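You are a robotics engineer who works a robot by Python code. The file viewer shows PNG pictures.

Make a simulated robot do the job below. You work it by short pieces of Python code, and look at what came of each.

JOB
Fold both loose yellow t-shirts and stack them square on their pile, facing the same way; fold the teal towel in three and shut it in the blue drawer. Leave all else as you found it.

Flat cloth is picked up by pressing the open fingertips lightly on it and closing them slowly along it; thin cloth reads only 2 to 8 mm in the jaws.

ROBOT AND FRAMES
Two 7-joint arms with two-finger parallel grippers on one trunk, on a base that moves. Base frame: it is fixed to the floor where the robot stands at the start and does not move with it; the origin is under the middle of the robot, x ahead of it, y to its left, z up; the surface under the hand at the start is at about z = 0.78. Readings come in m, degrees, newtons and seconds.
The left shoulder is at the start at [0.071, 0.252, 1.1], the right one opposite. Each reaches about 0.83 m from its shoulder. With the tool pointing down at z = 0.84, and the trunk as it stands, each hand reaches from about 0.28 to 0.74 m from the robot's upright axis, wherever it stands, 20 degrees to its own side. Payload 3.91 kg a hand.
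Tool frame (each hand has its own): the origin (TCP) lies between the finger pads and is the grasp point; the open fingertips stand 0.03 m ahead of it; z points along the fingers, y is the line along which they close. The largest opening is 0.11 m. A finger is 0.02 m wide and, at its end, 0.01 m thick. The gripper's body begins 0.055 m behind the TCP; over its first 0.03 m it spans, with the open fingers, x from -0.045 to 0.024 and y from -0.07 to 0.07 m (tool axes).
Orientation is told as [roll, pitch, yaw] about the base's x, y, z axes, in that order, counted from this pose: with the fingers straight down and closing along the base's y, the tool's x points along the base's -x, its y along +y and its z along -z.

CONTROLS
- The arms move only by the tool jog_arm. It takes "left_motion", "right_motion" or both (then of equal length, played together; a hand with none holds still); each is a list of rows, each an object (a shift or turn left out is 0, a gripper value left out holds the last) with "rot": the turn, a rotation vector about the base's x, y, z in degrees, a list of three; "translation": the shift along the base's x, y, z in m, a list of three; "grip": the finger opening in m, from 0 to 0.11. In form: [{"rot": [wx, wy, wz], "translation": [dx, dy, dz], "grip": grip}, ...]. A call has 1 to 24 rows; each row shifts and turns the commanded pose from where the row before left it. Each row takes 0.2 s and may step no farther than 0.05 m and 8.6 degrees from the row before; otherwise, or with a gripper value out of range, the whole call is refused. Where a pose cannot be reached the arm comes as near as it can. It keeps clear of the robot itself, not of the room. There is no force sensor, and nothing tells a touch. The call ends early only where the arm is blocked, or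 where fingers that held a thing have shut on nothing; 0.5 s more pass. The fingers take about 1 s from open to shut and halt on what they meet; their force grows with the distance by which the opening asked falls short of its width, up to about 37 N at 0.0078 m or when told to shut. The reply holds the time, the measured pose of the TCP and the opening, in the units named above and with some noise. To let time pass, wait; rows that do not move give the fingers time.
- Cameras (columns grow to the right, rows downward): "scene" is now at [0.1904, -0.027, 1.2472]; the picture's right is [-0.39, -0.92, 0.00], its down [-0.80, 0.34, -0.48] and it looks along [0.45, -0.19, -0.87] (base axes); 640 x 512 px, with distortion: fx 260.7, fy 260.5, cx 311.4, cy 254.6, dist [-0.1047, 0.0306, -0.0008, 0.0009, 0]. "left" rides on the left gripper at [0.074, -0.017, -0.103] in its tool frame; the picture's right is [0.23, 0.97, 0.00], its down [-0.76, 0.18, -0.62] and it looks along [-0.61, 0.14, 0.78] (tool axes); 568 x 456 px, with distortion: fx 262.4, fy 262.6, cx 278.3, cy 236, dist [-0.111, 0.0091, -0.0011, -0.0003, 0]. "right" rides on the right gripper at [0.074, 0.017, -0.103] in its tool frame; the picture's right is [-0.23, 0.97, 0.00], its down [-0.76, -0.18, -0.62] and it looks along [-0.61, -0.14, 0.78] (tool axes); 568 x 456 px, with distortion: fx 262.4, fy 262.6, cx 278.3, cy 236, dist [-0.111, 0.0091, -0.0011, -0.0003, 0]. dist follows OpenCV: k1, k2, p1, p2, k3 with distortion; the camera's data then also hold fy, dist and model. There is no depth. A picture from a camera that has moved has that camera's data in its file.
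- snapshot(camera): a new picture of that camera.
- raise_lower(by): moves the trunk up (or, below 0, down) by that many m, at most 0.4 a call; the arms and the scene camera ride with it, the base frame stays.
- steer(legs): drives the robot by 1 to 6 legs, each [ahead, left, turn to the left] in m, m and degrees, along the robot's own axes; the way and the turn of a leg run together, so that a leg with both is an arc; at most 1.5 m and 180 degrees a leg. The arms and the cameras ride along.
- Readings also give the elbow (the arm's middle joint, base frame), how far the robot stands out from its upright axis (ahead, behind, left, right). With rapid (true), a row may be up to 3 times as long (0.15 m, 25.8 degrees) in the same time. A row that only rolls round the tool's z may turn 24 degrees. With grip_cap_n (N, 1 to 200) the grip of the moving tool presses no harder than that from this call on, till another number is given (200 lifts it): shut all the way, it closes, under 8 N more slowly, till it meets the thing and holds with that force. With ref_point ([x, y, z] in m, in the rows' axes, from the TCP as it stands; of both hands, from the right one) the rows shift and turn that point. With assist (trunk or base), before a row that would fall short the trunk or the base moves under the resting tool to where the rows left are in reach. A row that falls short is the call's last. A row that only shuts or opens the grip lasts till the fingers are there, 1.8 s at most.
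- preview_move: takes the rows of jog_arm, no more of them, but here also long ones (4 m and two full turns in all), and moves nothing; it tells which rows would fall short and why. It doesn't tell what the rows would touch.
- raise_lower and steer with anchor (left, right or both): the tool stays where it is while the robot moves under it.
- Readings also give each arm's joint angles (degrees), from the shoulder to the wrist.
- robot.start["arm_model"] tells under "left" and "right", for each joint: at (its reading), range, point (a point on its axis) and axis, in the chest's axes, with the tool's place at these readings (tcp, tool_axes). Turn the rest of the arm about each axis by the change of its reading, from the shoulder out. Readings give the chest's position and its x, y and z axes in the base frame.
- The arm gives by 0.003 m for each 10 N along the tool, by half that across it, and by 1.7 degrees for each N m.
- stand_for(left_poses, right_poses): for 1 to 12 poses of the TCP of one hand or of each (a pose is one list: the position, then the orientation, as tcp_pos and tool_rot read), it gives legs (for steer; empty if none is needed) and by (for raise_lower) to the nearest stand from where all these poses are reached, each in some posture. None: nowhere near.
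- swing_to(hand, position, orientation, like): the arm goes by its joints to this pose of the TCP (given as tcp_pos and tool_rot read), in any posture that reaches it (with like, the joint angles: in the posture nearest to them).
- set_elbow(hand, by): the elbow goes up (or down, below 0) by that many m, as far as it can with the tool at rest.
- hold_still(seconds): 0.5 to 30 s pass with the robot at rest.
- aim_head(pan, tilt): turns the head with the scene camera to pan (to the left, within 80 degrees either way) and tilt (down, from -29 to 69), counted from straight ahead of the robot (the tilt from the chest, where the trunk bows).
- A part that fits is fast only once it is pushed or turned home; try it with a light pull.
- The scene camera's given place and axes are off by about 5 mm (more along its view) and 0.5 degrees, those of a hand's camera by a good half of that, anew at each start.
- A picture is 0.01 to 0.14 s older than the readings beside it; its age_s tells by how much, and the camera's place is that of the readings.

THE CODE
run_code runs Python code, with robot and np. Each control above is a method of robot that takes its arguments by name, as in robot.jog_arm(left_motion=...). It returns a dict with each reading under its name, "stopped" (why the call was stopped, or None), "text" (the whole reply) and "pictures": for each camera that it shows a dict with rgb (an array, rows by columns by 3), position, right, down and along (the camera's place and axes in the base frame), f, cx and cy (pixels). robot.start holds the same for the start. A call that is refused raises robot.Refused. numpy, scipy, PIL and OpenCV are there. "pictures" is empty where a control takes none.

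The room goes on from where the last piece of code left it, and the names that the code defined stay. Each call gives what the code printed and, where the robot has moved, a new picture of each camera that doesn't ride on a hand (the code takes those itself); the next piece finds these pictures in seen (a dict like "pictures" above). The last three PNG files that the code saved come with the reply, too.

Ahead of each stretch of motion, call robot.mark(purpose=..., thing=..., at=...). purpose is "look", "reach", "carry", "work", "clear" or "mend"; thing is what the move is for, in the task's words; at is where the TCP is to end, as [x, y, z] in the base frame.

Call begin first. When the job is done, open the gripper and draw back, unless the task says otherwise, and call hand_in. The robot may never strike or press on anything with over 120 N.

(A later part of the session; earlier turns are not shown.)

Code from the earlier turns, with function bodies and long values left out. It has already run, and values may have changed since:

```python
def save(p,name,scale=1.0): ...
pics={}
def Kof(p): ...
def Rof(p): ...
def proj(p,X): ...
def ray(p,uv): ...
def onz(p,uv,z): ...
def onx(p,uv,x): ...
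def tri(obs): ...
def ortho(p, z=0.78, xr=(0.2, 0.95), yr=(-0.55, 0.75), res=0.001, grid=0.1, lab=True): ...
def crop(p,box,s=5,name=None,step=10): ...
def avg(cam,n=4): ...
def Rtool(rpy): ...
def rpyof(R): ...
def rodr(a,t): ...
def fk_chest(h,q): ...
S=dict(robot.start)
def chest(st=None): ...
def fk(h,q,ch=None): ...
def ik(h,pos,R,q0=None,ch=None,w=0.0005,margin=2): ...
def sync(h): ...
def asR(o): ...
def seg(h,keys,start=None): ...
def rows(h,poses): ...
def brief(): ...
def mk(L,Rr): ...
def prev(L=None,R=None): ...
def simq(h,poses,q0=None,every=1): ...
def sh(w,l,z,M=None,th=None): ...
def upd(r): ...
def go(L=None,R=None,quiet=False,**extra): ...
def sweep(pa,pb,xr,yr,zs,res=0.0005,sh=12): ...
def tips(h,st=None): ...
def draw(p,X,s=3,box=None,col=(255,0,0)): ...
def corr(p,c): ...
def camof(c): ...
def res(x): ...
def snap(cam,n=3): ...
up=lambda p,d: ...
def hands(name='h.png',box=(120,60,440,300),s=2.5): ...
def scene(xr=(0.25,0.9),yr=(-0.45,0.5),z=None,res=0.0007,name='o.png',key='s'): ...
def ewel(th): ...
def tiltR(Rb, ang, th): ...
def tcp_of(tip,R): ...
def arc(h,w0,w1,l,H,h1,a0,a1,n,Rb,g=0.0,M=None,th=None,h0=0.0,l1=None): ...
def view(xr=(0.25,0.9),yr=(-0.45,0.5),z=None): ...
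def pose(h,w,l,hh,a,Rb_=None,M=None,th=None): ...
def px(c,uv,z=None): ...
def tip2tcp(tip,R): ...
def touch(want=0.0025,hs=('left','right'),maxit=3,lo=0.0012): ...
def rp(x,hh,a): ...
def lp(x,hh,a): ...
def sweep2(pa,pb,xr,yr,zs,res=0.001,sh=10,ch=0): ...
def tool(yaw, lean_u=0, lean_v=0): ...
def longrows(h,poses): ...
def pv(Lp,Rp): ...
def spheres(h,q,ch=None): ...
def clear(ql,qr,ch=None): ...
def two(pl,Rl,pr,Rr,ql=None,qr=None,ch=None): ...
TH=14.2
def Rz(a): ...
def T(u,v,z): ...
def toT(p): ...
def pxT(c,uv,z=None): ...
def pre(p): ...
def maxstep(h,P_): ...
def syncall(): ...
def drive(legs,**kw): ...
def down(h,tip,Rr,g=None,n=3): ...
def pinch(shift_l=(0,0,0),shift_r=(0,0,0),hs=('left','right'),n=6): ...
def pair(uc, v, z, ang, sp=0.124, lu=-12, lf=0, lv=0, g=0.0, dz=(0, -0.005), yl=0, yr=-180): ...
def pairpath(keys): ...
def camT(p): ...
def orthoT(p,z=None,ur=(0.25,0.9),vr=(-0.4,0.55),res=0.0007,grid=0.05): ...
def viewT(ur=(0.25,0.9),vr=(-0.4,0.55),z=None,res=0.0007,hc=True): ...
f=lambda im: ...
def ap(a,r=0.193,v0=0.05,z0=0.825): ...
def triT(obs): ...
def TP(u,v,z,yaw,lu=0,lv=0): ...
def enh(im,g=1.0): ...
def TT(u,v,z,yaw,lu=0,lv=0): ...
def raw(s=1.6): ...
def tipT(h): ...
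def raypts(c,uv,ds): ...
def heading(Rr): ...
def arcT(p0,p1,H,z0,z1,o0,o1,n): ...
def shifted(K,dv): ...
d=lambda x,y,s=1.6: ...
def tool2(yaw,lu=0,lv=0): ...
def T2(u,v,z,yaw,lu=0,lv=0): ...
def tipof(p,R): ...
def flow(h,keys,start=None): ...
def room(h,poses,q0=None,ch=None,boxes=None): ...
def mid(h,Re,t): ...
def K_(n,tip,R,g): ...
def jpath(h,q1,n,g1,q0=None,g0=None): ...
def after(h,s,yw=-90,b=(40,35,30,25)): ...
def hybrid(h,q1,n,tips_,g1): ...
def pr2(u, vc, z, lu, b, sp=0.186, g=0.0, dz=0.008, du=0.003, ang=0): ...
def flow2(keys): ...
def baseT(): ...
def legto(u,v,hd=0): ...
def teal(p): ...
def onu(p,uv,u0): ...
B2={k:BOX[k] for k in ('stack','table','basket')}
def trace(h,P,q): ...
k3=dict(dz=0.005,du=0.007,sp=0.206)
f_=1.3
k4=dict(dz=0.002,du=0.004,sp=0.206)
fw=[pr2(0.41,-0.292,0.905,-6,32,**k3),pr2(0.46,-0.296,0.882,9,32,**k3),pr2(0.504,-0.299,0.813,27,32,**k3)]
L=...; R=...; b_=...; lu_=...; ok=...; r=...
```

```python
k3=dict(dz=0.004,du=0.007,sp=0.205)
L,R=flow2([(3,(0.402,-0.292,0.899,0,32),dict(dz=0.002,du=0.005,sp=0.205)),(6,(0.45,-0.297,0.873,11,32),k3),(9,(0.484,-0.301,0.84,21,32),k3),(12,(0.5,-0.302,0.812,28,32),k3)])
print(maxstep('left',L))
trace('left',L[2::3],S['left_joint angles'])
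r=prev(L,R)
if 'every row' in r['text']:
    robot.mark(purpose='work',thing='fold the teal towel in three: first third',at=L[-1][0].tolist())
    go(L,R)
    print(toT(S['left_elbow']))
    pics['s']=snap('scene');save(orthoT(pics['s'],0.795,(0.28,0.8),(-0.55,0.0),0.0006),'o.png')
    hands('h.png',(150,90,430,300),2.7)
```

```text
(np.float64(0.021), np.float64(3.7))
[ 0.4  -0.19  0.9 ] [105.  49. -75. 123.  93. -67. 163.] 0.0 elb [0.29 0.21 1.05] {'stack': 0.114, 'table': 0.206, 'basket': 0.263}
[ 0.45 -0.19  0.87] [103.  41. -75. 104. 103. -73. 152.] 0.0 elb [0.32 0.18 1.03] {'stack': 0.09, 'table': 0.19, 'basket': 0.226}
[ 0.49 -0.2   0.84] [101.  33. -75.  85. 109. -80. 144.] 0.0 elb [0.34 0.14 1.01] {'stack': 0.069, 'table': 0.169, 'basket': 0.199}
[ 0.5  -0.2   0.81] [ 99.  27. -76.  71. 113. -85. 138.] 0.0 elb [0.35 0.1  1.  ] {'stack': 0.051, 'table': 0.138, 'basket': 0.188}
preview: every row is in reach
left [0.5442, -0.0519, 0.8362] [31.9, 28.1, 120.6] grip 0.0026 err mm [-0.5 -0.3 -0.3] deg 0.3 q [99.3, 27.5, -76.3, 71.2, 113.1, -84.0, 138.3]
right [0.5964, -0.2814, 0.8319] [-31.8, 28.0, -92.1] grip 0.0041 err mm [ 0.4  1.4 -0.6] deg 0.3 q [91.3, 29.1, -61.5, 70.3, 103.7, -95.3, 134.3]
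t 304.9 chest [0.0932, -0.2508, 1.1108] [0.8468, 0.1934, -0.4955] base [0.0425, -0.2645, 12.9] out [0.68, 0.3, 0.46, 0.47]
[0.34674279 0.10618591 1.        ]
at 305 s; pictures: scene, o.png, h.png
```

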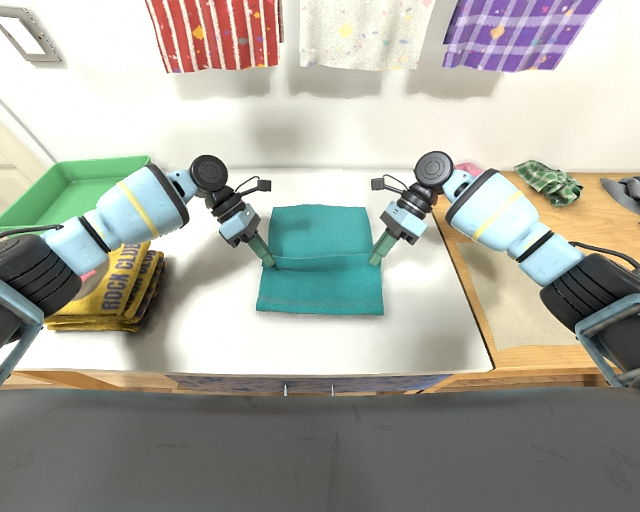

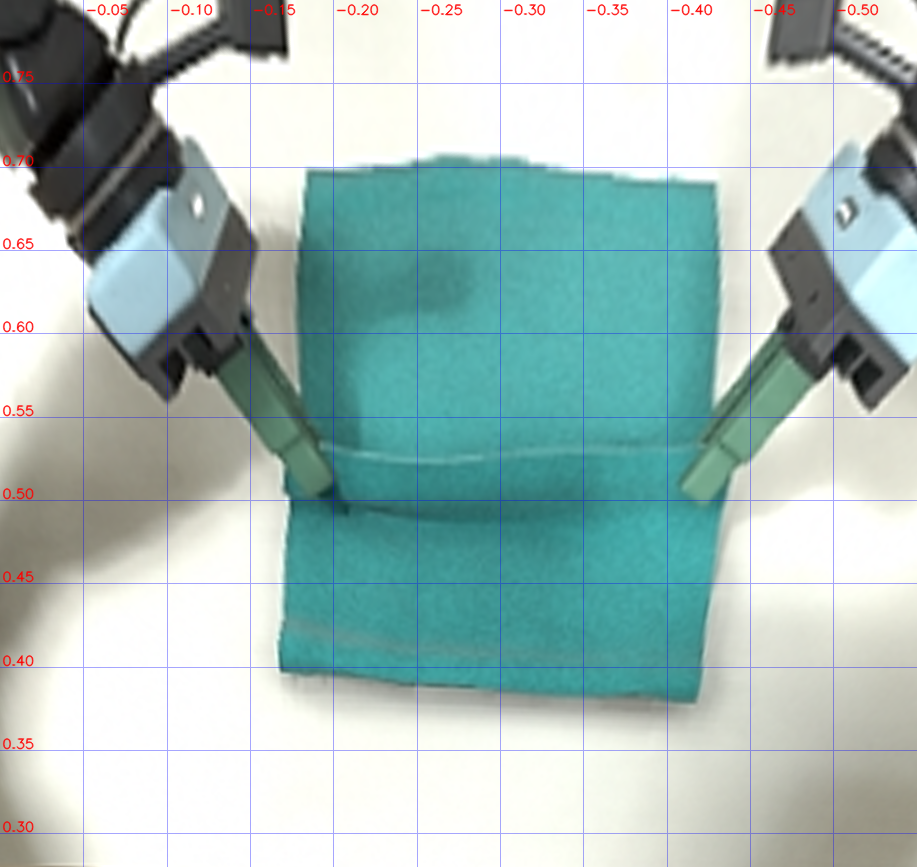

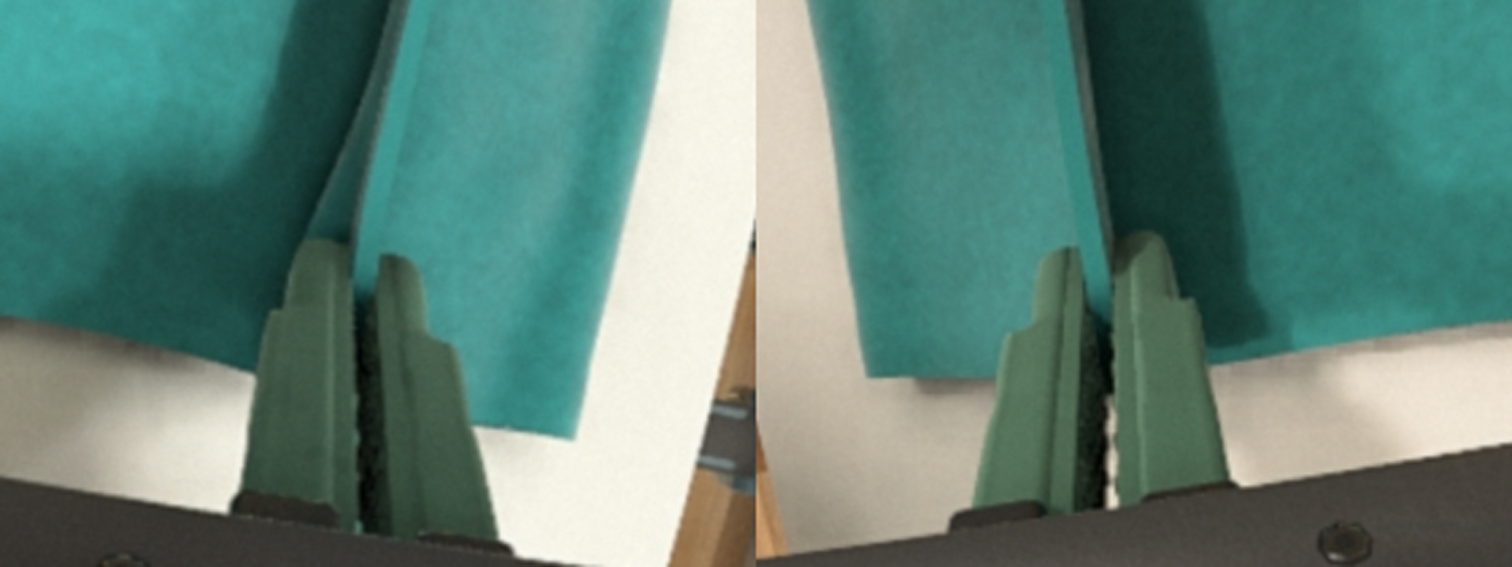

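```python
k5=dict(dz=0.004,du=0.016,sp=0.205)
L1,R1_=flow2([(2,(0.509,-0.302,0.81,30,32),k5)])
L2_,R2_=[],[]
def seg2(keys,sl=None,sr=None):
    Lk=[];Rk=[]
    for n,a,kw in keys:
        l_,r_=pr2(*a,**kw); Lk.append((n,*l_));Rk.append((n,*r_))
    return seg('left',Lk,sl),seg('right',Rk,sr)
La,Ra=seg2([(2,(0.509,-0.302,0.81,30,32),k5)])
Lb,Rb_=seg2([(2,(0.513,-0.302,0.812,28,32),dict(k5,g=0.018)),(4,(0.555,-0.302,0.815,20,28),dict(k5,sp=0.225,g=0.022)),(5,(0.62,-0.306,0.86,2,14),dict(k5,du=0.01,sp=0.215,g=0.04))],La[-1],Ra[-1])
print(maxstep('left',La+Lb))
trace('left',(La+Lb)[1::3]+[Lb[-1]],S['left_joint angles'])
r=prev(La+Lb,Ra+Rb_)
g_=pr2(0.683,-0.308,0.785,0,8,sp=0.205,dz=0.004,du=0.008,g=0.04)
r2=prev(La+Lb+[g_[0]],Ra+Rb_+[g_[1]])
if 'every row' in r['text']:
    go(La,Ra,quiet=True)
    robot.mark(purpose='clear',thing='teal towel, first third',at=Lb[-1][0].tolist())
    go(Lb,Rb_)
    print(toT(S['left_elbow']))
    pics['s']=snap('scene');save(orthoT(pics['s'],0.79,(0.28,0.8),(-0.55,0.0),0.0006),'o.png')
    hands('h.png',(0,0,568,400),1.3)
```

```text
(np.float64(0.015), np.float64(4.6))
[ 0.52 -0.2   0.81] [100.  24. -76.  63. 114. -87. 135.] 0.0 elb [0.35 0.09 1.  ] {'stack': 0.051, 'table': 0.135, 'basket': 0.189}
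[ 0.53 -0.2   0.81] [101.  24. -77.  63. 112. -86. 134.] 0.0 elb [0.36 0.09 1.01] {'stack': 0.059, 'table': 0.144, 'basket': 0.193}
[ 0.56 -0.19  0.82] [104.  21. -78.  57. 108. -86. 129.] 0.0 elb [0.36 0.07 1.02] {'stack': 0.074, 'table': 0.159, 'basket': 0.203}
[ 0.6  -0.19  0.84] [111.  18. -81.  56. 100. -84. 130.] 0.0 elb [0.38 0.05 1.05] {'stack': 0.111, 'table': 0.204, 'basket': 0.241}
[ 0.62 -0.2   0.86] [114.  15. -84.  55.  95. -83. 131.] 0.0 elb [0.38 0.03 1.07] {'stack': 0.131, 'table': 0.23, 'basket': 0.269}
preview: every row is in reach
preview: left hand would fall short: row 14 (row 14: the arm is stretched; short by 0.025 m and 2.0 degrees; the last pose is in reach with the trunk moved by -0.1 m; with assist the robot looks for a place from which the rows are in reach)
right hand would fall short: row 14 (row 14: the arm is stretched; short by 0.012 m and 1.0 degrees; the last pose is in reach with the trunk moved by -0.05 m; with assist the robot looks for a place from which the rows are in reach)
left [0.6529, -0.0315, 0.8907] [1.8, 13.9, 104.6] grip 0.0401 err mm [-0.9  0.3 -0.4] deg 0.3 q [114.2, 15.2, -83.6, 55.8, 94.4, -83.2, 131.2]
right [0.7002, -0.2557, 0.8862] [-2.1, 13.9, -76.2] grip 0.0401 err mm [-0.2  1.1 -0.9] deg 0.1 q [106.8, 20.3, -69.1, 59.5, 83.8, -91.2, 125.6]
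t 308.7 chest [0.0932, -0.2508, 1.111] [0.8469, 0.1935, -0.4953] base [0.0425, -0.2645, 12.9] out [0.71, 0.3, 0.38, 0.42]
[0.38149295 0.03643007 1.073     ]
at 309 s; pictures: scene, o.png, h.png
```

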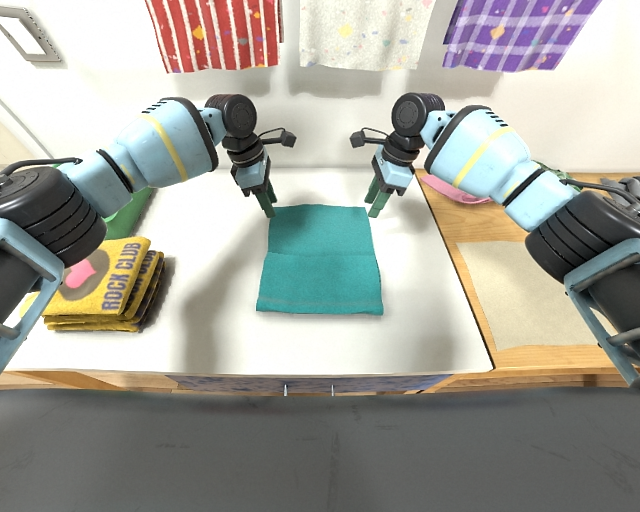

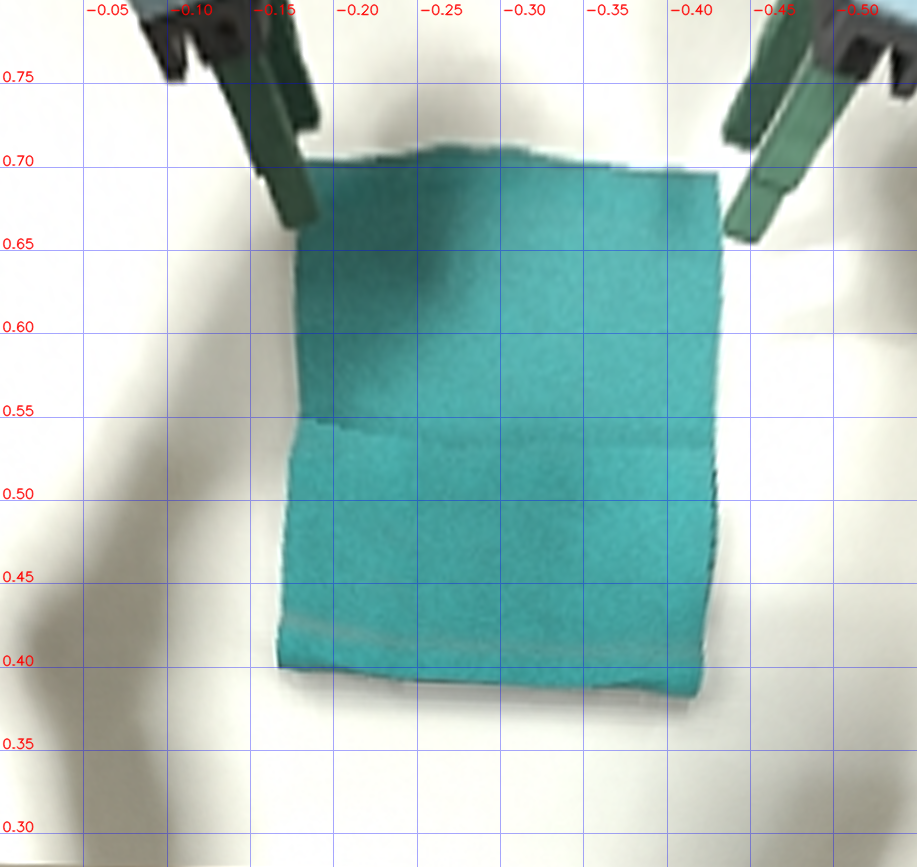

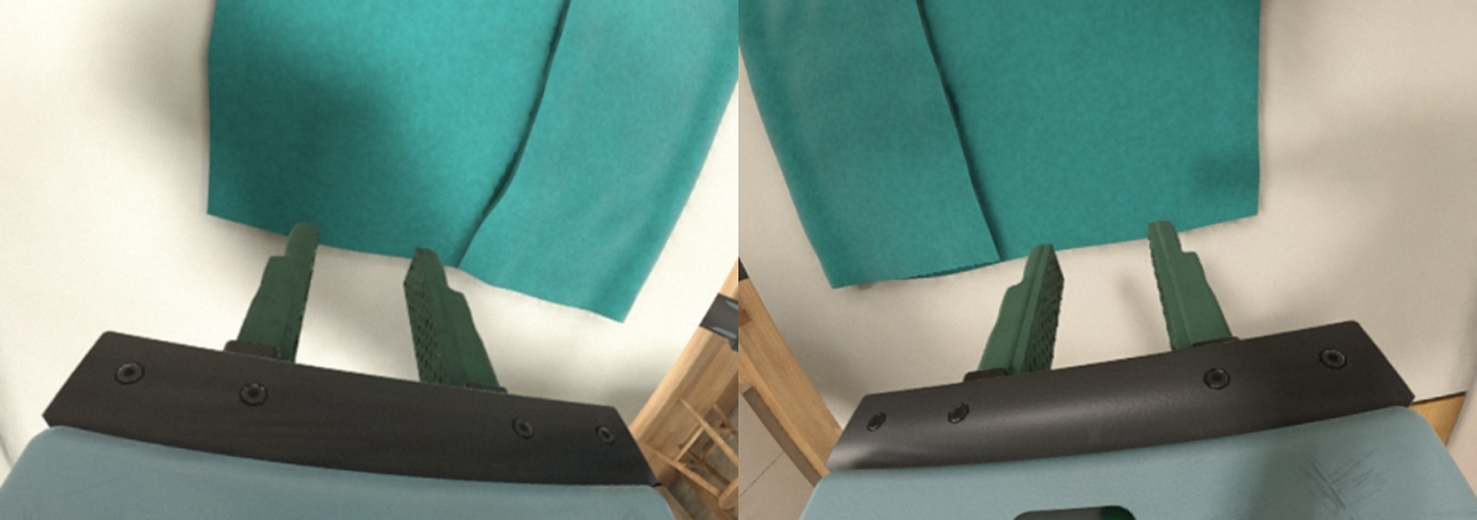

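```python
f_=1.3
bl=triT([('s',(273,207)),('l',(208/f_,213/f_))]);br=triT([('s',(366,207)),('r',((1258-738)/f_,214/f_))]);print(bl,br)
print('on plane',pxT('l',(208/f_,213/f_),0.79),pxT('r',((1258-738)/f_,214/f_),0.785))
print('A edge',pxT('l',(459/f_,268/f_),0.795),pxT('r',((999-738)/f_,261/f_),0.79))
print('fold',pxT('l',(624/f_,322/f_),0.798),pxT('r',((834-738)/f_,288/f_),0.793))
for st in (0.035,0.045):
    ks=[pr2(0.685-st,-0.308,0.783,0,10,sp=0.205,dz=0.004,du=0.008,g=0.045),pr2(0.64-st,-0.305,0.87,-8,14,sp=0.205),pr2(0.54-st,-0.30,0.91,-15,16,sp=0.205),pr2(0.43-st,-0.295,0.82,-22,18,sp=0.205),pr2(0.385-st,-0.295,0.82,-12,18,sp=0.205)]
    # undo the step for the first row: hands ride along
    r=prev([a for a,b in ks],[b for a,b in ks])
trace('left',[a for a,b in ks],S['left_joint angles']);trace('right',[b for a,b in ks],S['right_joint angles'])
```

```text
(array([ 0.718, -0.182,  0.776]), [array([0.5, 0.1]), array([-0.3,  1.5])]) (array([ 0.705, -0.432,  0.78 ]), [array([-2.1,  0.2]), array([-0.1,  7.2])])
on plane [ 0.7133 -0.1869  0.79  ] [ 0.7041 -0.425   0.785 ]
A edge [ 0.5498 -0.1845  0.795 ] [ 0.5367 -0.422   0.79  ]
fold [ 0.3973 -0.1711  0.798 ] [ 0.398  -0.4139  0.793 ]
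preview: every row is in reach
preview: every row is in reach
[ 0.64 -0.21  0.78] [109.   7. -87.  42.  90. -77. 125.] 0.0 elb [ 0.38 -0.01  1.04] {'stack': 0.11, 'table': 0.167, 'basket': 0.267}
[ 0.6  -0.2   0.87] [114.  24. -84.  79.  86. -76. 145.] 0.0 elb [0.37 0.09 1.08] {'stack': 0.132, 'table': 0.235, 'basket': 0.262}
[ 0.5  -0.2   0.91] [116.  37. -82. 112.  79. -77. 165.] 0.0 elb [0.34 0.15 1.09] {'stack': 0.144, 'table': 0.246, 'basket': 0.274}
[ 0.39 -0.19  0.82] [ 76.  38. -63. 137.  44. -91. 170.] 0.0 elb [0.27 0.17 0.92] {'stack': 0.027, 'table': 0.081, 'basket': 0.258}
[ 0.34 -0.19  0.82] [  68.   33.  -54.  139.   51. -101.  170.] 0.0 elb [0.25 0.14 0.88] {'stack': 0.026, 'table': 0.048, 'basket': 0.273}
[ 0.64 -0.41  0.78] [103.  14. -73.  48.  78. -83. 120.] 0.0 elb [ 0.36 -0.58  1.02] {'stack': 0.462, 'table': 0.156, 'basket': 0.611}
[ 0.59 -0.41  0.87] [104.  29. -69.  81.  78. -85. 136.] 0.0 elb [ 0.33 -0.66  1.03] {'stack': 0.492, 'table': 0.197, 'basket': 0.648}
[ 0.49 -0.4   0.91] [101.  41. -66. 113.  75. -85. 154.] 0.0 elb [ 0.29 -0.72  1.03] {'stack': 0.51, 'table': 0.217, 'basket': 0.68}
[ 0.38 -0.4   0.82] [ 84.  51. -72. 138.  49. -77. 168.] 0.0 elb [ 0.23 -0.76  0.97] {'stack': 0.486, 'table': 0.151, 'basket': 0.694}
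[ 0.34 -0.4   0.82] [ 82.  51. -69. 141.  60. -82. 170.] 0.0 elb [ 0.23 -0.76  0.97] {'stack': 0.491, 'table': 0.155, 'basket': 0.699}
at 309 s; pictures: scene
```

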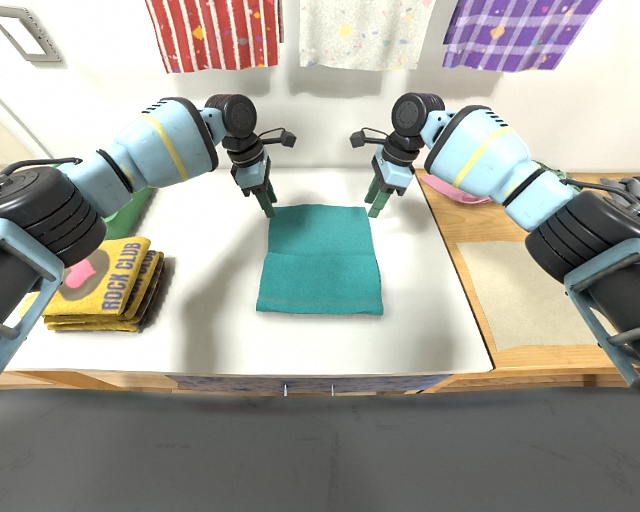

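```python
def trace2(h,P,q,st=(0,0,0)):
    c0_,A0=chest(); ch=(c0_+T(*st),A0)
    for p,Rr,g in P:
        q,e,a=ik(h,p,Rr,q,ch,margin=0); _,_,pts=fk(h,q,ch); sp=spheres(h,q,ch)[:13]; c=sp[:,:3]@Rz(TH); o={}
        for n,b in B2.items():
            b=np.array(b); o[n]=round(float((np.linalg.norm(np.maximum(np.maximum(b[:,0]-c,c-b[:,1]),0),axis=1)-sp[:,3]).min()),3)
        print(toT(tipof(p,Rr)).round(2),q.round(0),round(e,3),'elb',toT(pts[3]).round(2),o)
    return q
ks=[pr2(0.688,-0.308,0.783,0,10,sp=0.205,dz=0.004,du=0.008,g=0.045),pr2(0.65,-0.305,0.86,-6,14,sp=0.205),pr2(0.56,-0.30,0.905,-10,18,sp=0.205),pr2(0.48,-0.30,0.87,-14,22,sp=0.205),pr2(0.435,-0.295,0.82,-17,24,sp=0.205),pr2(0.39,-0.295,0.82,-8,24,sp=0.205)]
for st in ((0.04,0,0),(0.04,-0.04,0)):
    print(st);trace2('left',[a for a,b in ks],S['left_joint angles'],st);trace2('right',[b for a,b in ks],S['right_joint angles'],st)
```

```text
(0.04, 0, 0)
[ 0.69 -0.21  0.78] [109.   5. -87.  36.  91. -78. 122.] 0.0 elb [ 0.42 -0.03  1.04] {'stack': 0.117, 'table': 0.168, 'basket': 0.265}
[ 0.65 -0.2   0.86] [114.  21. -85.  72.  88. -77. 140.] 0.0 elb [0.41 0.07 1.07] {'stack': 0.129, 'table': 0.23, 'basket': 0.242}
[ 0.56 -0.2   0.91] [115.  35. -82. 102.  85. -76. 157.] 0.0 elb [0.39 0.14 1.08] {'stack': 0.14, 'table': 0.243, 'basket': 0.243}
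[ 0.48 -0.2   0.87] [109.  43. -83. 124.  73. -70. 170.] 0.0 elb [0.36 0.18 1.06] {'stack': 0.112, 'table': 0.215, 'basket': 0.237}
[ 0.44 -0.19  0.82] [ 90.  46. -75. 133.  56. -73. 172.] 0.0 elb [0.32 0.2  0.98] {'stack': 0.043, 'table': 0.142, 'basket': 0.222}
[ 0.39 -0.19  0.82] [ 80.  43. -64. 136.  63. -82. 172.] 0.0 elb [0.31 0.19 0.94] {'stack': 0.017, 'table': 0.105, 'basket': 0.226}
[ 0.68 -0.41  0.78] [104.  12. -73.  44.  79. -83. 118.] 0.0 elb [ 0.4  -0.57  1.02] {'stack': 0.472, 'table': 0.157, 'basket': 0.611}
[ 0.65 -0.41  0.86] [105.  26. -69.  73.  79. -85. 132.] 0.0 elb [ 0.38 -0.64  1.03] {'stack': 0.493, 'table': 0.194, 'basket': 0.644}
[ 0.56 -0.4   0.9 ] [102.  39. -66. 103.  80. -85. 148.] 0.0 elb [ 0.34 -0.71  1.03] {'stack': 0.515, 'table': 0.213, 'basket': 0.672}
[ 0.48 -0.4   0.87] [ 93.  49. -66. 124.  73. -77. 156.] 0.0 elb [ 0.29 -0.76  1.  ] {'stack': 0.514, 'table': 0.197, 'basket': 0.689}
[ 0.43 -0.4   0.82] [ 84.  53. -69. 133.  60. -70. 161.] 0.0 elb [ 0.26 -0.77  0.98] {'stack': 0.502, 'table': 0.152, 'basket': 0.692}
[ 0.39 -0.4   0.82] [ 84.  54. -69. 136.  68. -73. 164.] 0.0 elb [ 0.26 -0.78  0.98] {'stack': 0.505, 'table': 0.157, 'basket': 0.698}
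(0.04, -0.04, 0)
[ 0.69 -0.21  0.78] [109.  11. -87.  42.  91. -78. 121.] 0.0 elb [ 0.42 -0.03  1.04] {'stack': 0.117, 'table': 0.168, 'basket': 0.266}
[ 0.65 -0.2   0.86] [114.  27. -84.  75.  89. -77. 137.] 0.0 elb [0.4  0.06 1.07] {'stack': 0.128, 'table': 0.23, 'basket': 0.251}
[ 0.56 -0.2   0.91] [115.  41. -81. 104.  87. -76. 153.] 0.0 elb [0.37 0.13 1.08] {'stack': 0.14, 'table': 0.243, 'basket': 0.257}
[ 0.48 -0.2   0.87] [108.  50. -83. 126.  75. -69. 165.] 0.0 elb [0.33 0.18 1.06] {'stack': 0.116, 'table': 0.218, 'basket': 0.254}
[ 0.44 -0.19  0.82] [100.  55. -86. 135.  60. -63. 171.] 0.0 elb [0.3  0.2  1.03] {'stack': 0.078, 'table': 0.173, 'basket': 0.249}
[ 0.39 -0.19  0.82] [ 97.  55. -83. 138.  68. -67. 172.] 0.0 elb [0.3  0.2  1.02] {'stack': 0.08, 'table': 0.177, 'basket': 0.254}
[ 0.68 -0.41  0.78] [105.   7. -74.  40.  78. -82. 119.] 0.0 elb [ 0.4  -0.58  1.02] {'stack': 0.472, 'table': 0.157, 'basket': 0.611}
[ 0.65 -0.41  0.86] [105.  21. -70.  71.  78. -85. 135.] 0.0 elb [ 0.39 -0.66  1.03] {'stack': 0.494, 'table': 0.197, 'basket': 0.644}
[ 0.56 -0.4   0.9 ] [103.  33. -67. 102.  78. -86. 152.] 0.0 elb [ 0.36 -0.72  1.03] {'stack': 0.515, 'table': 0.216, 'basket': 0.673}
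[ 0.48 -0.4   0.87] [ 94.  42. -67. 123.  70. -79. 161.] 0.0 elb [ 0.32 -0.77  1.  ] {'stack': 0.515, 'table': 0.194, 'basket': 0.69}
[ 0.43 -0.4   0.82] [ 85.  45. -71. 132.  56. -73. 166.] 0.0 elb [ 0.29 -0.78  0.97] {'stack': 0.503, 'table': 0.146, 'basket': 0.693}
[ 0.39 -0.4   0.82] [ 85.  46. -71. 135.  64. -76. 170.] 0.0 elb [ 0.29 -0.78  0.97] {'stack': 0.506, 'table': 0.151, 'basket': 0.697}
at 309 s; pictures: none, as the robot has not moved
```

```python
gl=np.array([0.690,-0.208,0.7885]);gr=np.array([0.681,-0.404,0.7835])
robot.mark(purpose='reach',thing='teal towel, far hem corners',at=T2(*gl,90,0,8)[0].tolist())
drive([legto(0.02,-0.31,-1.0)],anchor='both');print(baseT(),toT(S['left_elbow']))
L=flow('left',[(5,*T2(*(gl+[0,0,0.022]),90,0,8),0.046)]);R=flow('right',[(5,*T2(*(gr+[0,0,0.022]),-90,0,-8),0.046)])
r=prev(L+[(*T2(*(gl-[0,0,0.005]),90,0,8),0.046)],R+[(*T2(*(gr-[0,0,0.005]),-90,0,-8),0.046)])
if 'every row' in r['text']:
    go(L,R)
    pics['s']=snap('scene');crop(pics['s'],(220,150,420,330),4.5,'c.png')
    hands('h.png',(120,60,440,300),2.4)
```

```text
left [0.6527, -0.0309, 0.8908] [2.1, 13.9, 104.5] grip 0.0401 err mm [0. 0. 0.] deg 0.0 q [113.7, 27.4, -84.6, 74.7, 95.1, -82.2, 137.5]
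right [0.6995, -0.2557, 0.886] [-2.1, 14.1, -76.1] grip 0.0401 err mm [0. 0. 0.] deg 0.0 q [104.1, 22.3, -68.8, 74.1, 82.9, -91.2, 137.5]
t 310.8 chest [0.1454, -0.2808, 1.111] [0.8462, 0.1967, -0.4953] base [0.0912, -0.295, 12.8] out [0.66, 0.3, 0.45, 0.43]
[ 0.01604774 -0.30835841 -1.4       ] [0.40412977 0.06474216 1.072     ]
preview: every row is in reach
left [0.718, -0.0281, 0.8404] [0.2, 8.2, 104.1] grip 0.0461 err mm [-0.9  0.2  0.2] deg 0.3 q [111.5, 12.0, -86.8, 46.3, 90.0, -81.1, 124.6]
right [0.7606, -0.2289, 0.8359] [-0.1, 8.1, -75.5] grip 0.0461 err mm [ 0.3 -0.3  0.7] deg 0.3 q [105.8, 7.6, -72.5, 44.6, 76.1, -86.5, 123.2]
t 312.4 chest [0.1452, -0.2808, 1.111] [0.8463, 0.1967, -0.4951] base [0.0913, -0.2951, 12.8] out [0.72, 0.3, 0.36, 0.35]
at 312 s; pictures: scene, c.png, h.png
```

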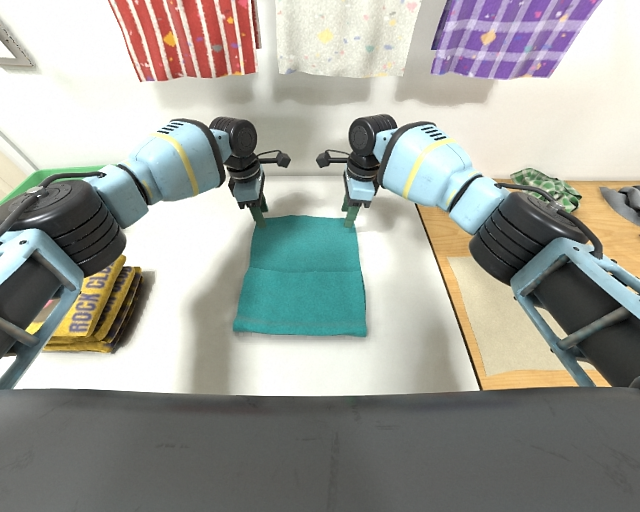

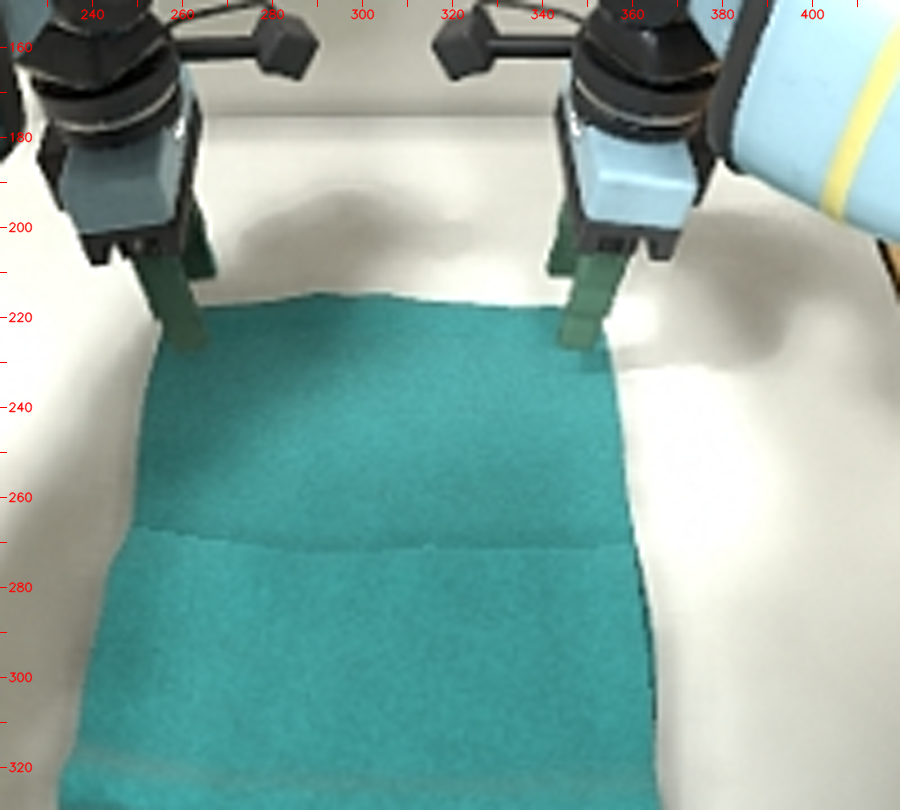

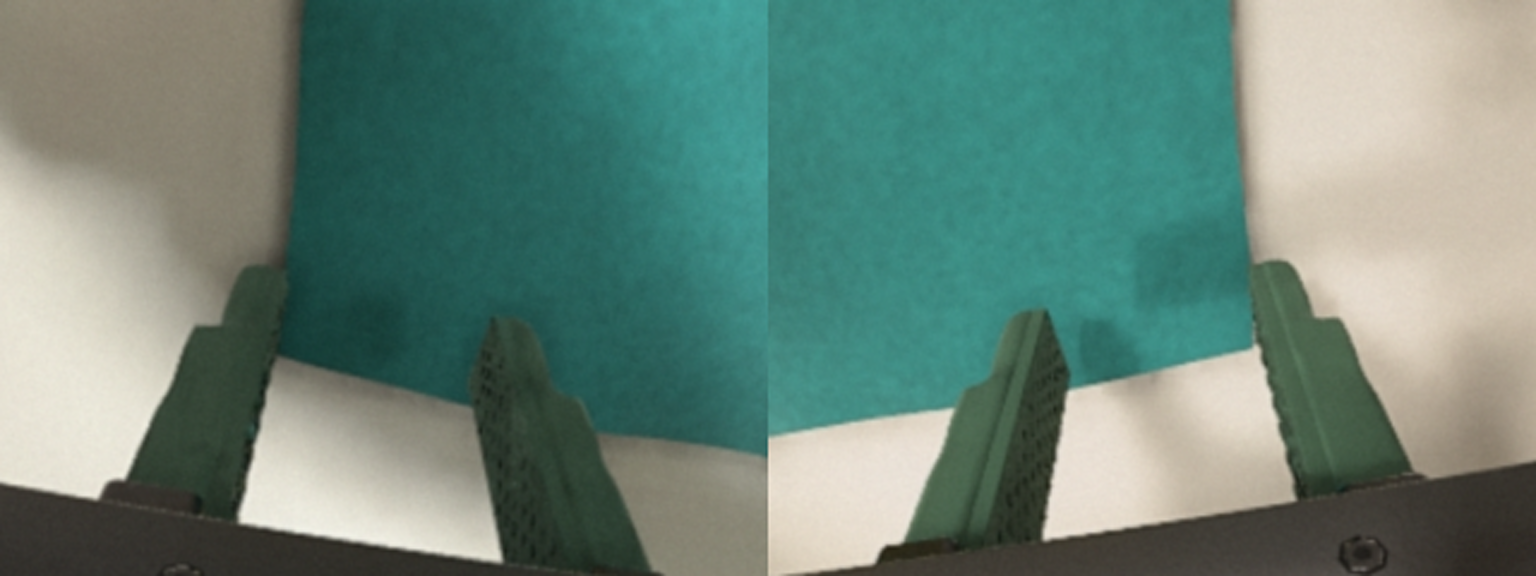

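```python
print('L corner',pxT('l',(120+280/2.4,60+356/2.4),0.789),'edge',pxT('l',(120+288/2.4,60+262/2.4),0.789),pxT('l',(120+302/2.4,60+20/2.4),0.789))
print('R corner',pxT('r',(120+(1252-768)/2.4,60+347/2.4),0.784),'edge',pxT('r',(120+(1250-768)/2.4,60+262/2.4),0.784),pxT('r',(120+(1231-768)/2.4,60+20/2.4),0.784))
el=pxT('l',(120+288/2.4,60+262/2.4),0.789);er=pxT('r',(120+(1250-768)/2.4,60+262/2.4),0.784)
gl=np.array([el[0]-0.004-0.023,-0.208,0.7885]);gr=np.array([er[0]-0.004-0.023,-0.404,0.7835]);print(gl,gr)
L=seg('left',[(2,*T2(*(gl+[0,0,0.006]),90,0,8),None),(2,*T2(*gl,90,0,8),None)]);R=seg('right',[(2,*T2(*(gr+[0,0,0.006]),-90,0,-8),None),(2,*T2(*gr,-90,0,-8),None)])
go(L,R)
touch()
print(tipT('left'),tipT('right'))
hands('h.png',(120,60,440,300),2.4)
```

```text
L corner [ 0.7126 -0.1857  0.789 ] edge [ 0.7145 -0.2124  0.789 ] [ 0.7205 -0.2675  0.789 ]
R corner [ 0.7039 -0.4246  0.784 ] edge [ 0.7068 -0.4008  0.784 ] [ 0.7112 -0.345   0.784 ]
[ 0.6875 -0.208   0.7885] [ 0.6798 -0.404   0.7835]
left [0.7164, -0.0282, 0.8191] [0.1, 8.2, 104.1] grip 0.0461 err mm [-0.1  0.7  0.9] deg 0.3 q [109.5, 11.7, -86.8, 45.8, 88.9, -79.3, 124.2]
right [0.7597, -0.2284, 0.8134] [-0.1, 8.1, -75.6] grip 0.0461 err mm [0.5 0.5 0.2] deg 0.3 q [104.0, 6.9, -72.6, 43.0, 75.1, -84.5, 122.2]
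t 313.6 chest [0.1452, -0.2807, 1.1111] [0.8463, 0.1967, -0.495] base [0.0914, -0.2951, 12.8] out [0.72, 0.3, 0.36, 0.34]
left [0.7164, -0.0283, 0.8184] [0.1, 8.2, 104.1] grip 0.0461 err mm [-0.1  0.6  2.3] deg 0.3 q [109.4, 11.7, -86.8, 45.6, 88.9, -79.2, 124.1]
right [0.7593, -0.2284, 0.811] [0.0, 8.1, -75.6] grip 0.0461 err mm [0.1 0.5 2.5] deg 0.2 q [103.7, 6.8, -72.6, 42.9, 74.9, -84.2, 122.1]
t 315.0 chest [0.1449, -0.2808, 1.1111] [0.8465, 0.1967, -0.4947] base [0.0914, -0.2951, 12.8] out [0.72, 0.3, 0.36, 0.34]
[ 0.68750862 -0.20745228  0.78870676] [ 0.68005689 -0.4034562   0.78129929]
at 315 s; pictures: scene, h.png
```

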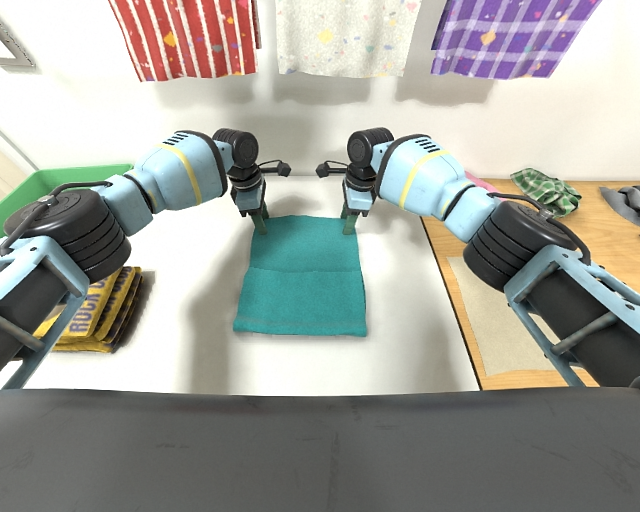

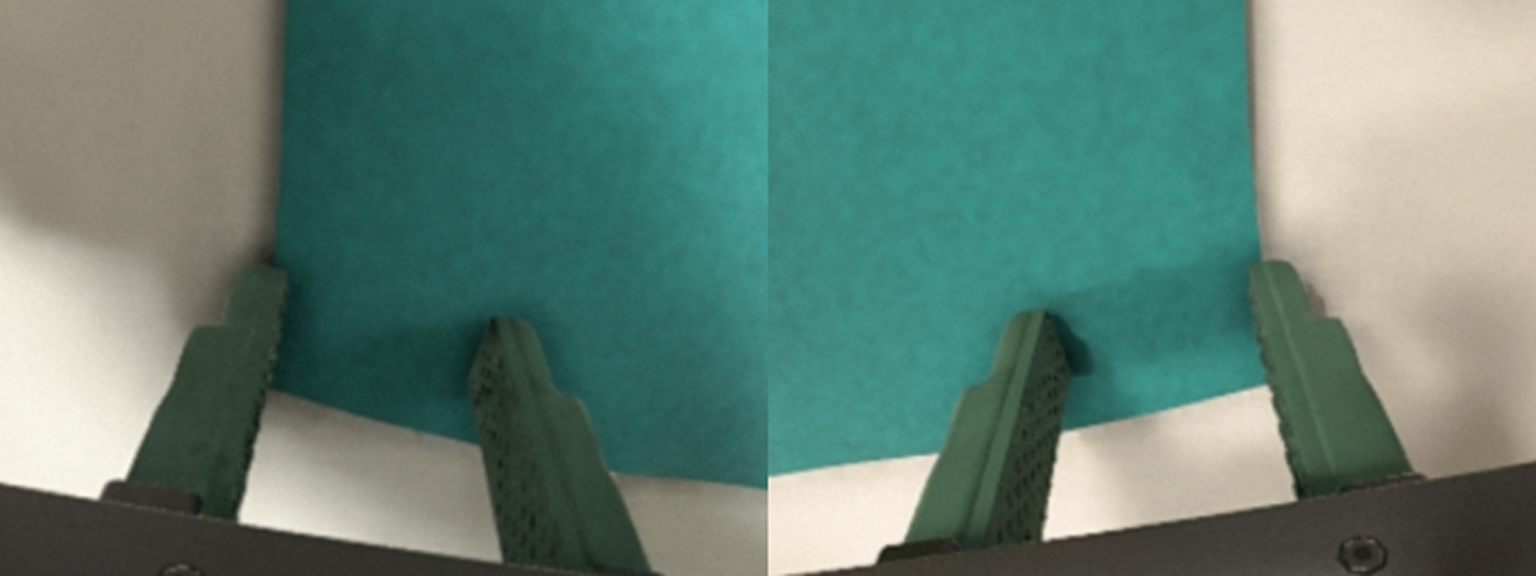

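```python
pinch(T(-0.018,0,0),T(-0.018,0,0))
print(tipT('left'),tipT('right'))
pics['s']=snap('scene');save(orthoT(pics['s'],0.79,(0.28,0.8),(-0.55,0.0),0.0006),'o.png')
hands('h.png',(120,60,440,300),2.4)
```

```text
left [0.6985, -0.0339, 0.8181] [-0.3, 7.9, 104.0] grip 0.0048 err mm [-0.5 -0.5  2.6] deg 0.4 q [110.2, 15.8, -89.5, 55.5, 89.5, -77.7, 130.0]
right [0.7427, -0.2328, 0.8112] [0.1, 8.1, -75.8] grip 0.0055 err mm [1.  0.6 3.3] deg 0.1 q [102.2, 11.0, -72.6, 52.7, 74.3, -85.2, 127.7]
t 317.3 chest [0.1447, -0.2806, 1.1106] [0.8461, 0.1967, -0.4954] base [0.0913, -0.2951, 12.8] out [0.7, 0.3, 0.38, 0.37]
[ 0.66898434 -0.20833521  0.78838512] [ 0.66295186 -0.40364964  0.78149934]
at 317 s; pictures: scene, o.png, h.png
```

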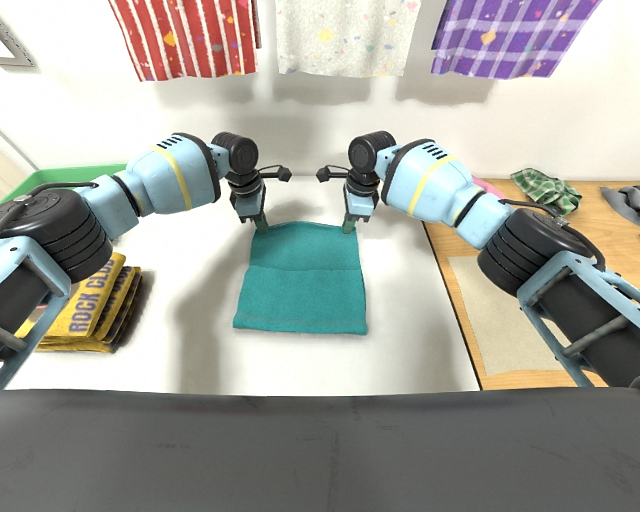

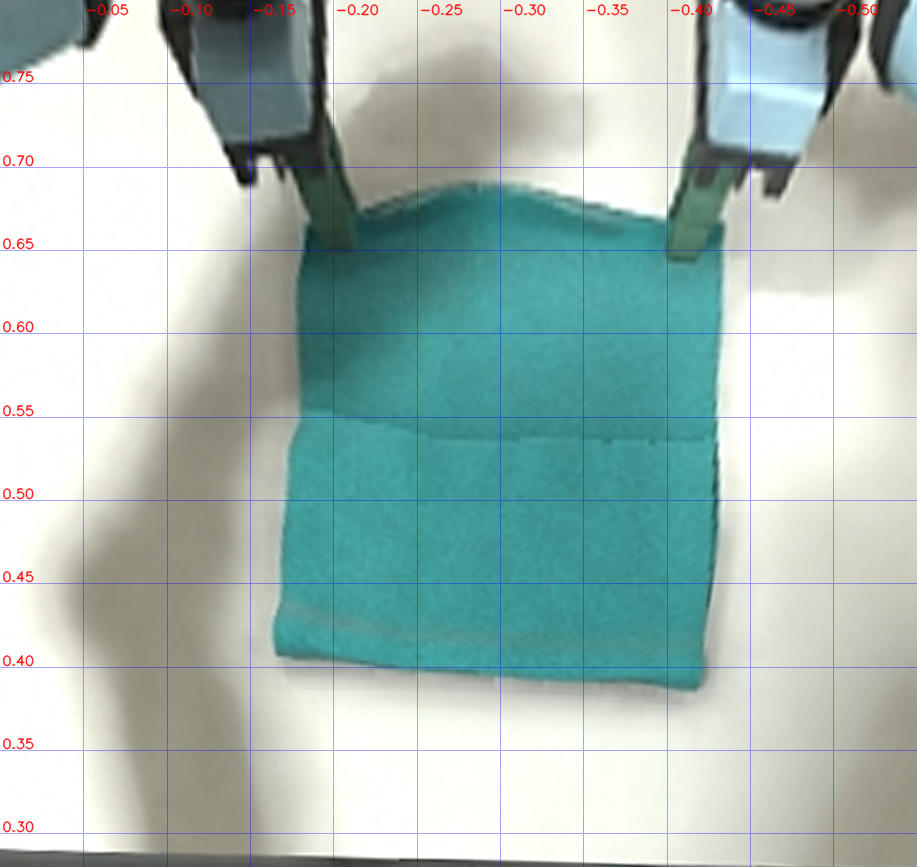

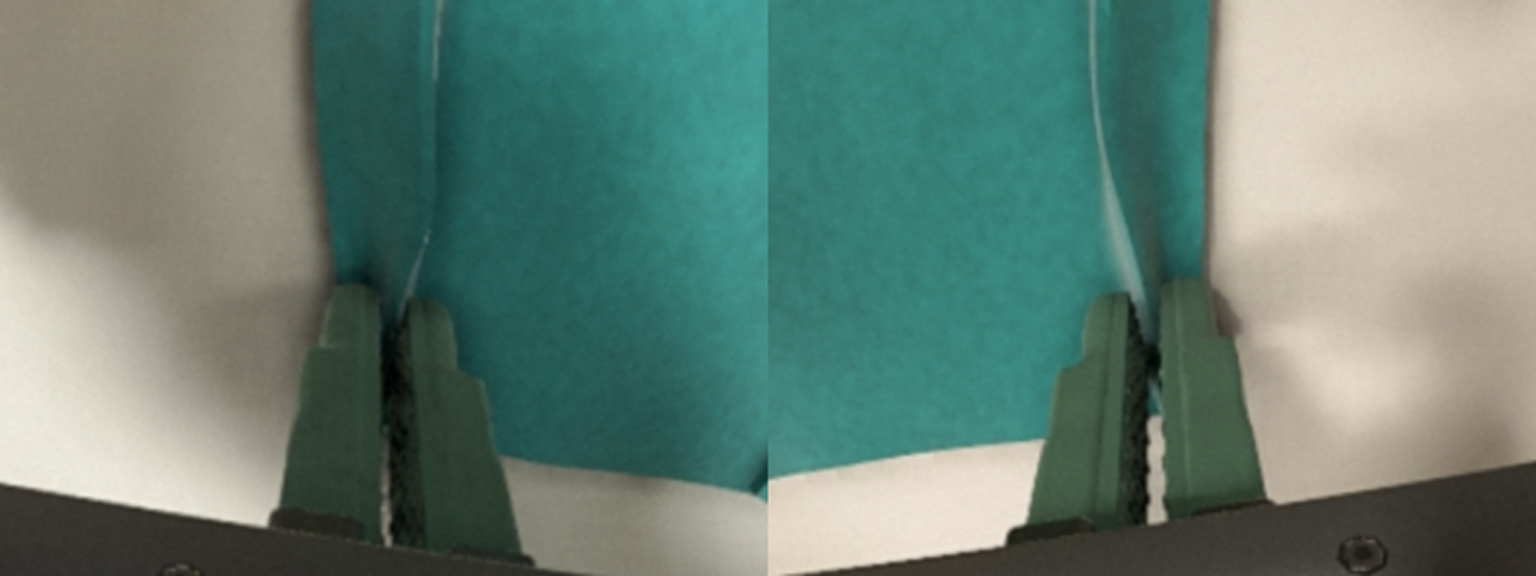

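```python
def kk_(du,sp=0.197,dz=0.006,g=0.0): return dict(du=du,sp=sp,dz=dz,g=g)
L,R=flow2([(3,(0.657,-0.306,0.815,-2,10),kk_(0.007)),(6,(0.617,-0.304,0.86,-6,13),kk_(0.009)),(9,(0.558,-0.302,0.876,-10,16),kk_(0.013)),(12,(0.503,-0.3,0.857,-15,19),kk_(0.018)),(15,(0.468,-0.298,0.824,-20,21),kk_(0.021))])
print(maxstep('left',L))
trace2('left',L[2::3],S['left_joint angles'])
rest=[pr2(0.44,-0.298,0.812,-18,22,**kk_(0.02)),pr2(0.39,-0.298,0.815,-8,22,**kk_(0.02))]
r=prev(L+[a for a,b in rest],R+[b for a,b in rest])
if 'every row' in r['text']:
    robot.mark(purpose='work',thing='fold the teal towel in three: last third',at=L[-1][0].tolist())
    go(L,R)
    print(toT(S['left_elbow']))
    pics['s']=snap('scene');save(orthoT(pics['s'],0.80,(0.28,0.7),(-0.55,-0.05),0.0005),'o.png')
    hands('h.png',(0,0,568,400),1.3)
```

```text
(np.float64(0.023), np.float64(1.9))
[ 0.66 -0.21  0.82] [112.  20. -88.  64.  90. -78. 134.] 0.0 elb [0.42 0.03 1.06] {'stack': 0.117, 'table': 0.196, 'basket': 0.255}
[ 0.62 -0.21  0.86] [115.  30. -86.  84.  88. -77. 144.] 0.0 elb [0.4  0.08 1.08] {'stack': 0.132, 'table': 0.231, 'basket': 0.25}
[ 0.56 -0.2   0.88] [114.  39. -85. 104.  84. -74. 155.] 0.0 elb [0.37 0.12 1.08] {'stack': 0.134, 'table': 0.237, 'basket': 0.251}
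[ 0.51 -0.2   0.86] [110.  46. -86. 120.  74. -68. 164.] 0.0 elb [0.35 0.16 1.06] {'stack': 0.118, 'table': 0.216, 'basket': 0.247}
[ 0.48 -0.2   0.83] [104.  50. -88. 129.  59. -64. 170.] 0.0 elb [0.33 0.18 1.04] {'stack': 0.089, 'table': 0.179, 'basket': 0.241}
preview: every row is in reach
left [0.4998, -0.0682, 0.8527] [-21.2, 19.9, 96.7] grip 0.0046 err mm [-1.1 -0.2 -0.6] deg 0.2 q [104.4, 50.4, -89.2, 129.1, 59.2, -63.5, 170.5]
right [0.5341, -0.2848, 0.8472] [21.1, 19.6, -68.4] grip 0.0053 err mm [-0.   0.1 -0.1] deg 0.2 q [87.7, 42.9, -72.5, 129.8, 53.8, -76.1, 167.0]
t 320.8 chest [0.1454, -0.2805, 1.1111] [0.8462, 0.1967, -0.4952] base [0.0914, -0.2951, 12.8] out [0.48, 0.3, 0.55, 0.53]
[0.32610926 0.17628945 1.0398    ]
at 321 s; pictures: scene, o.png, h.png
```

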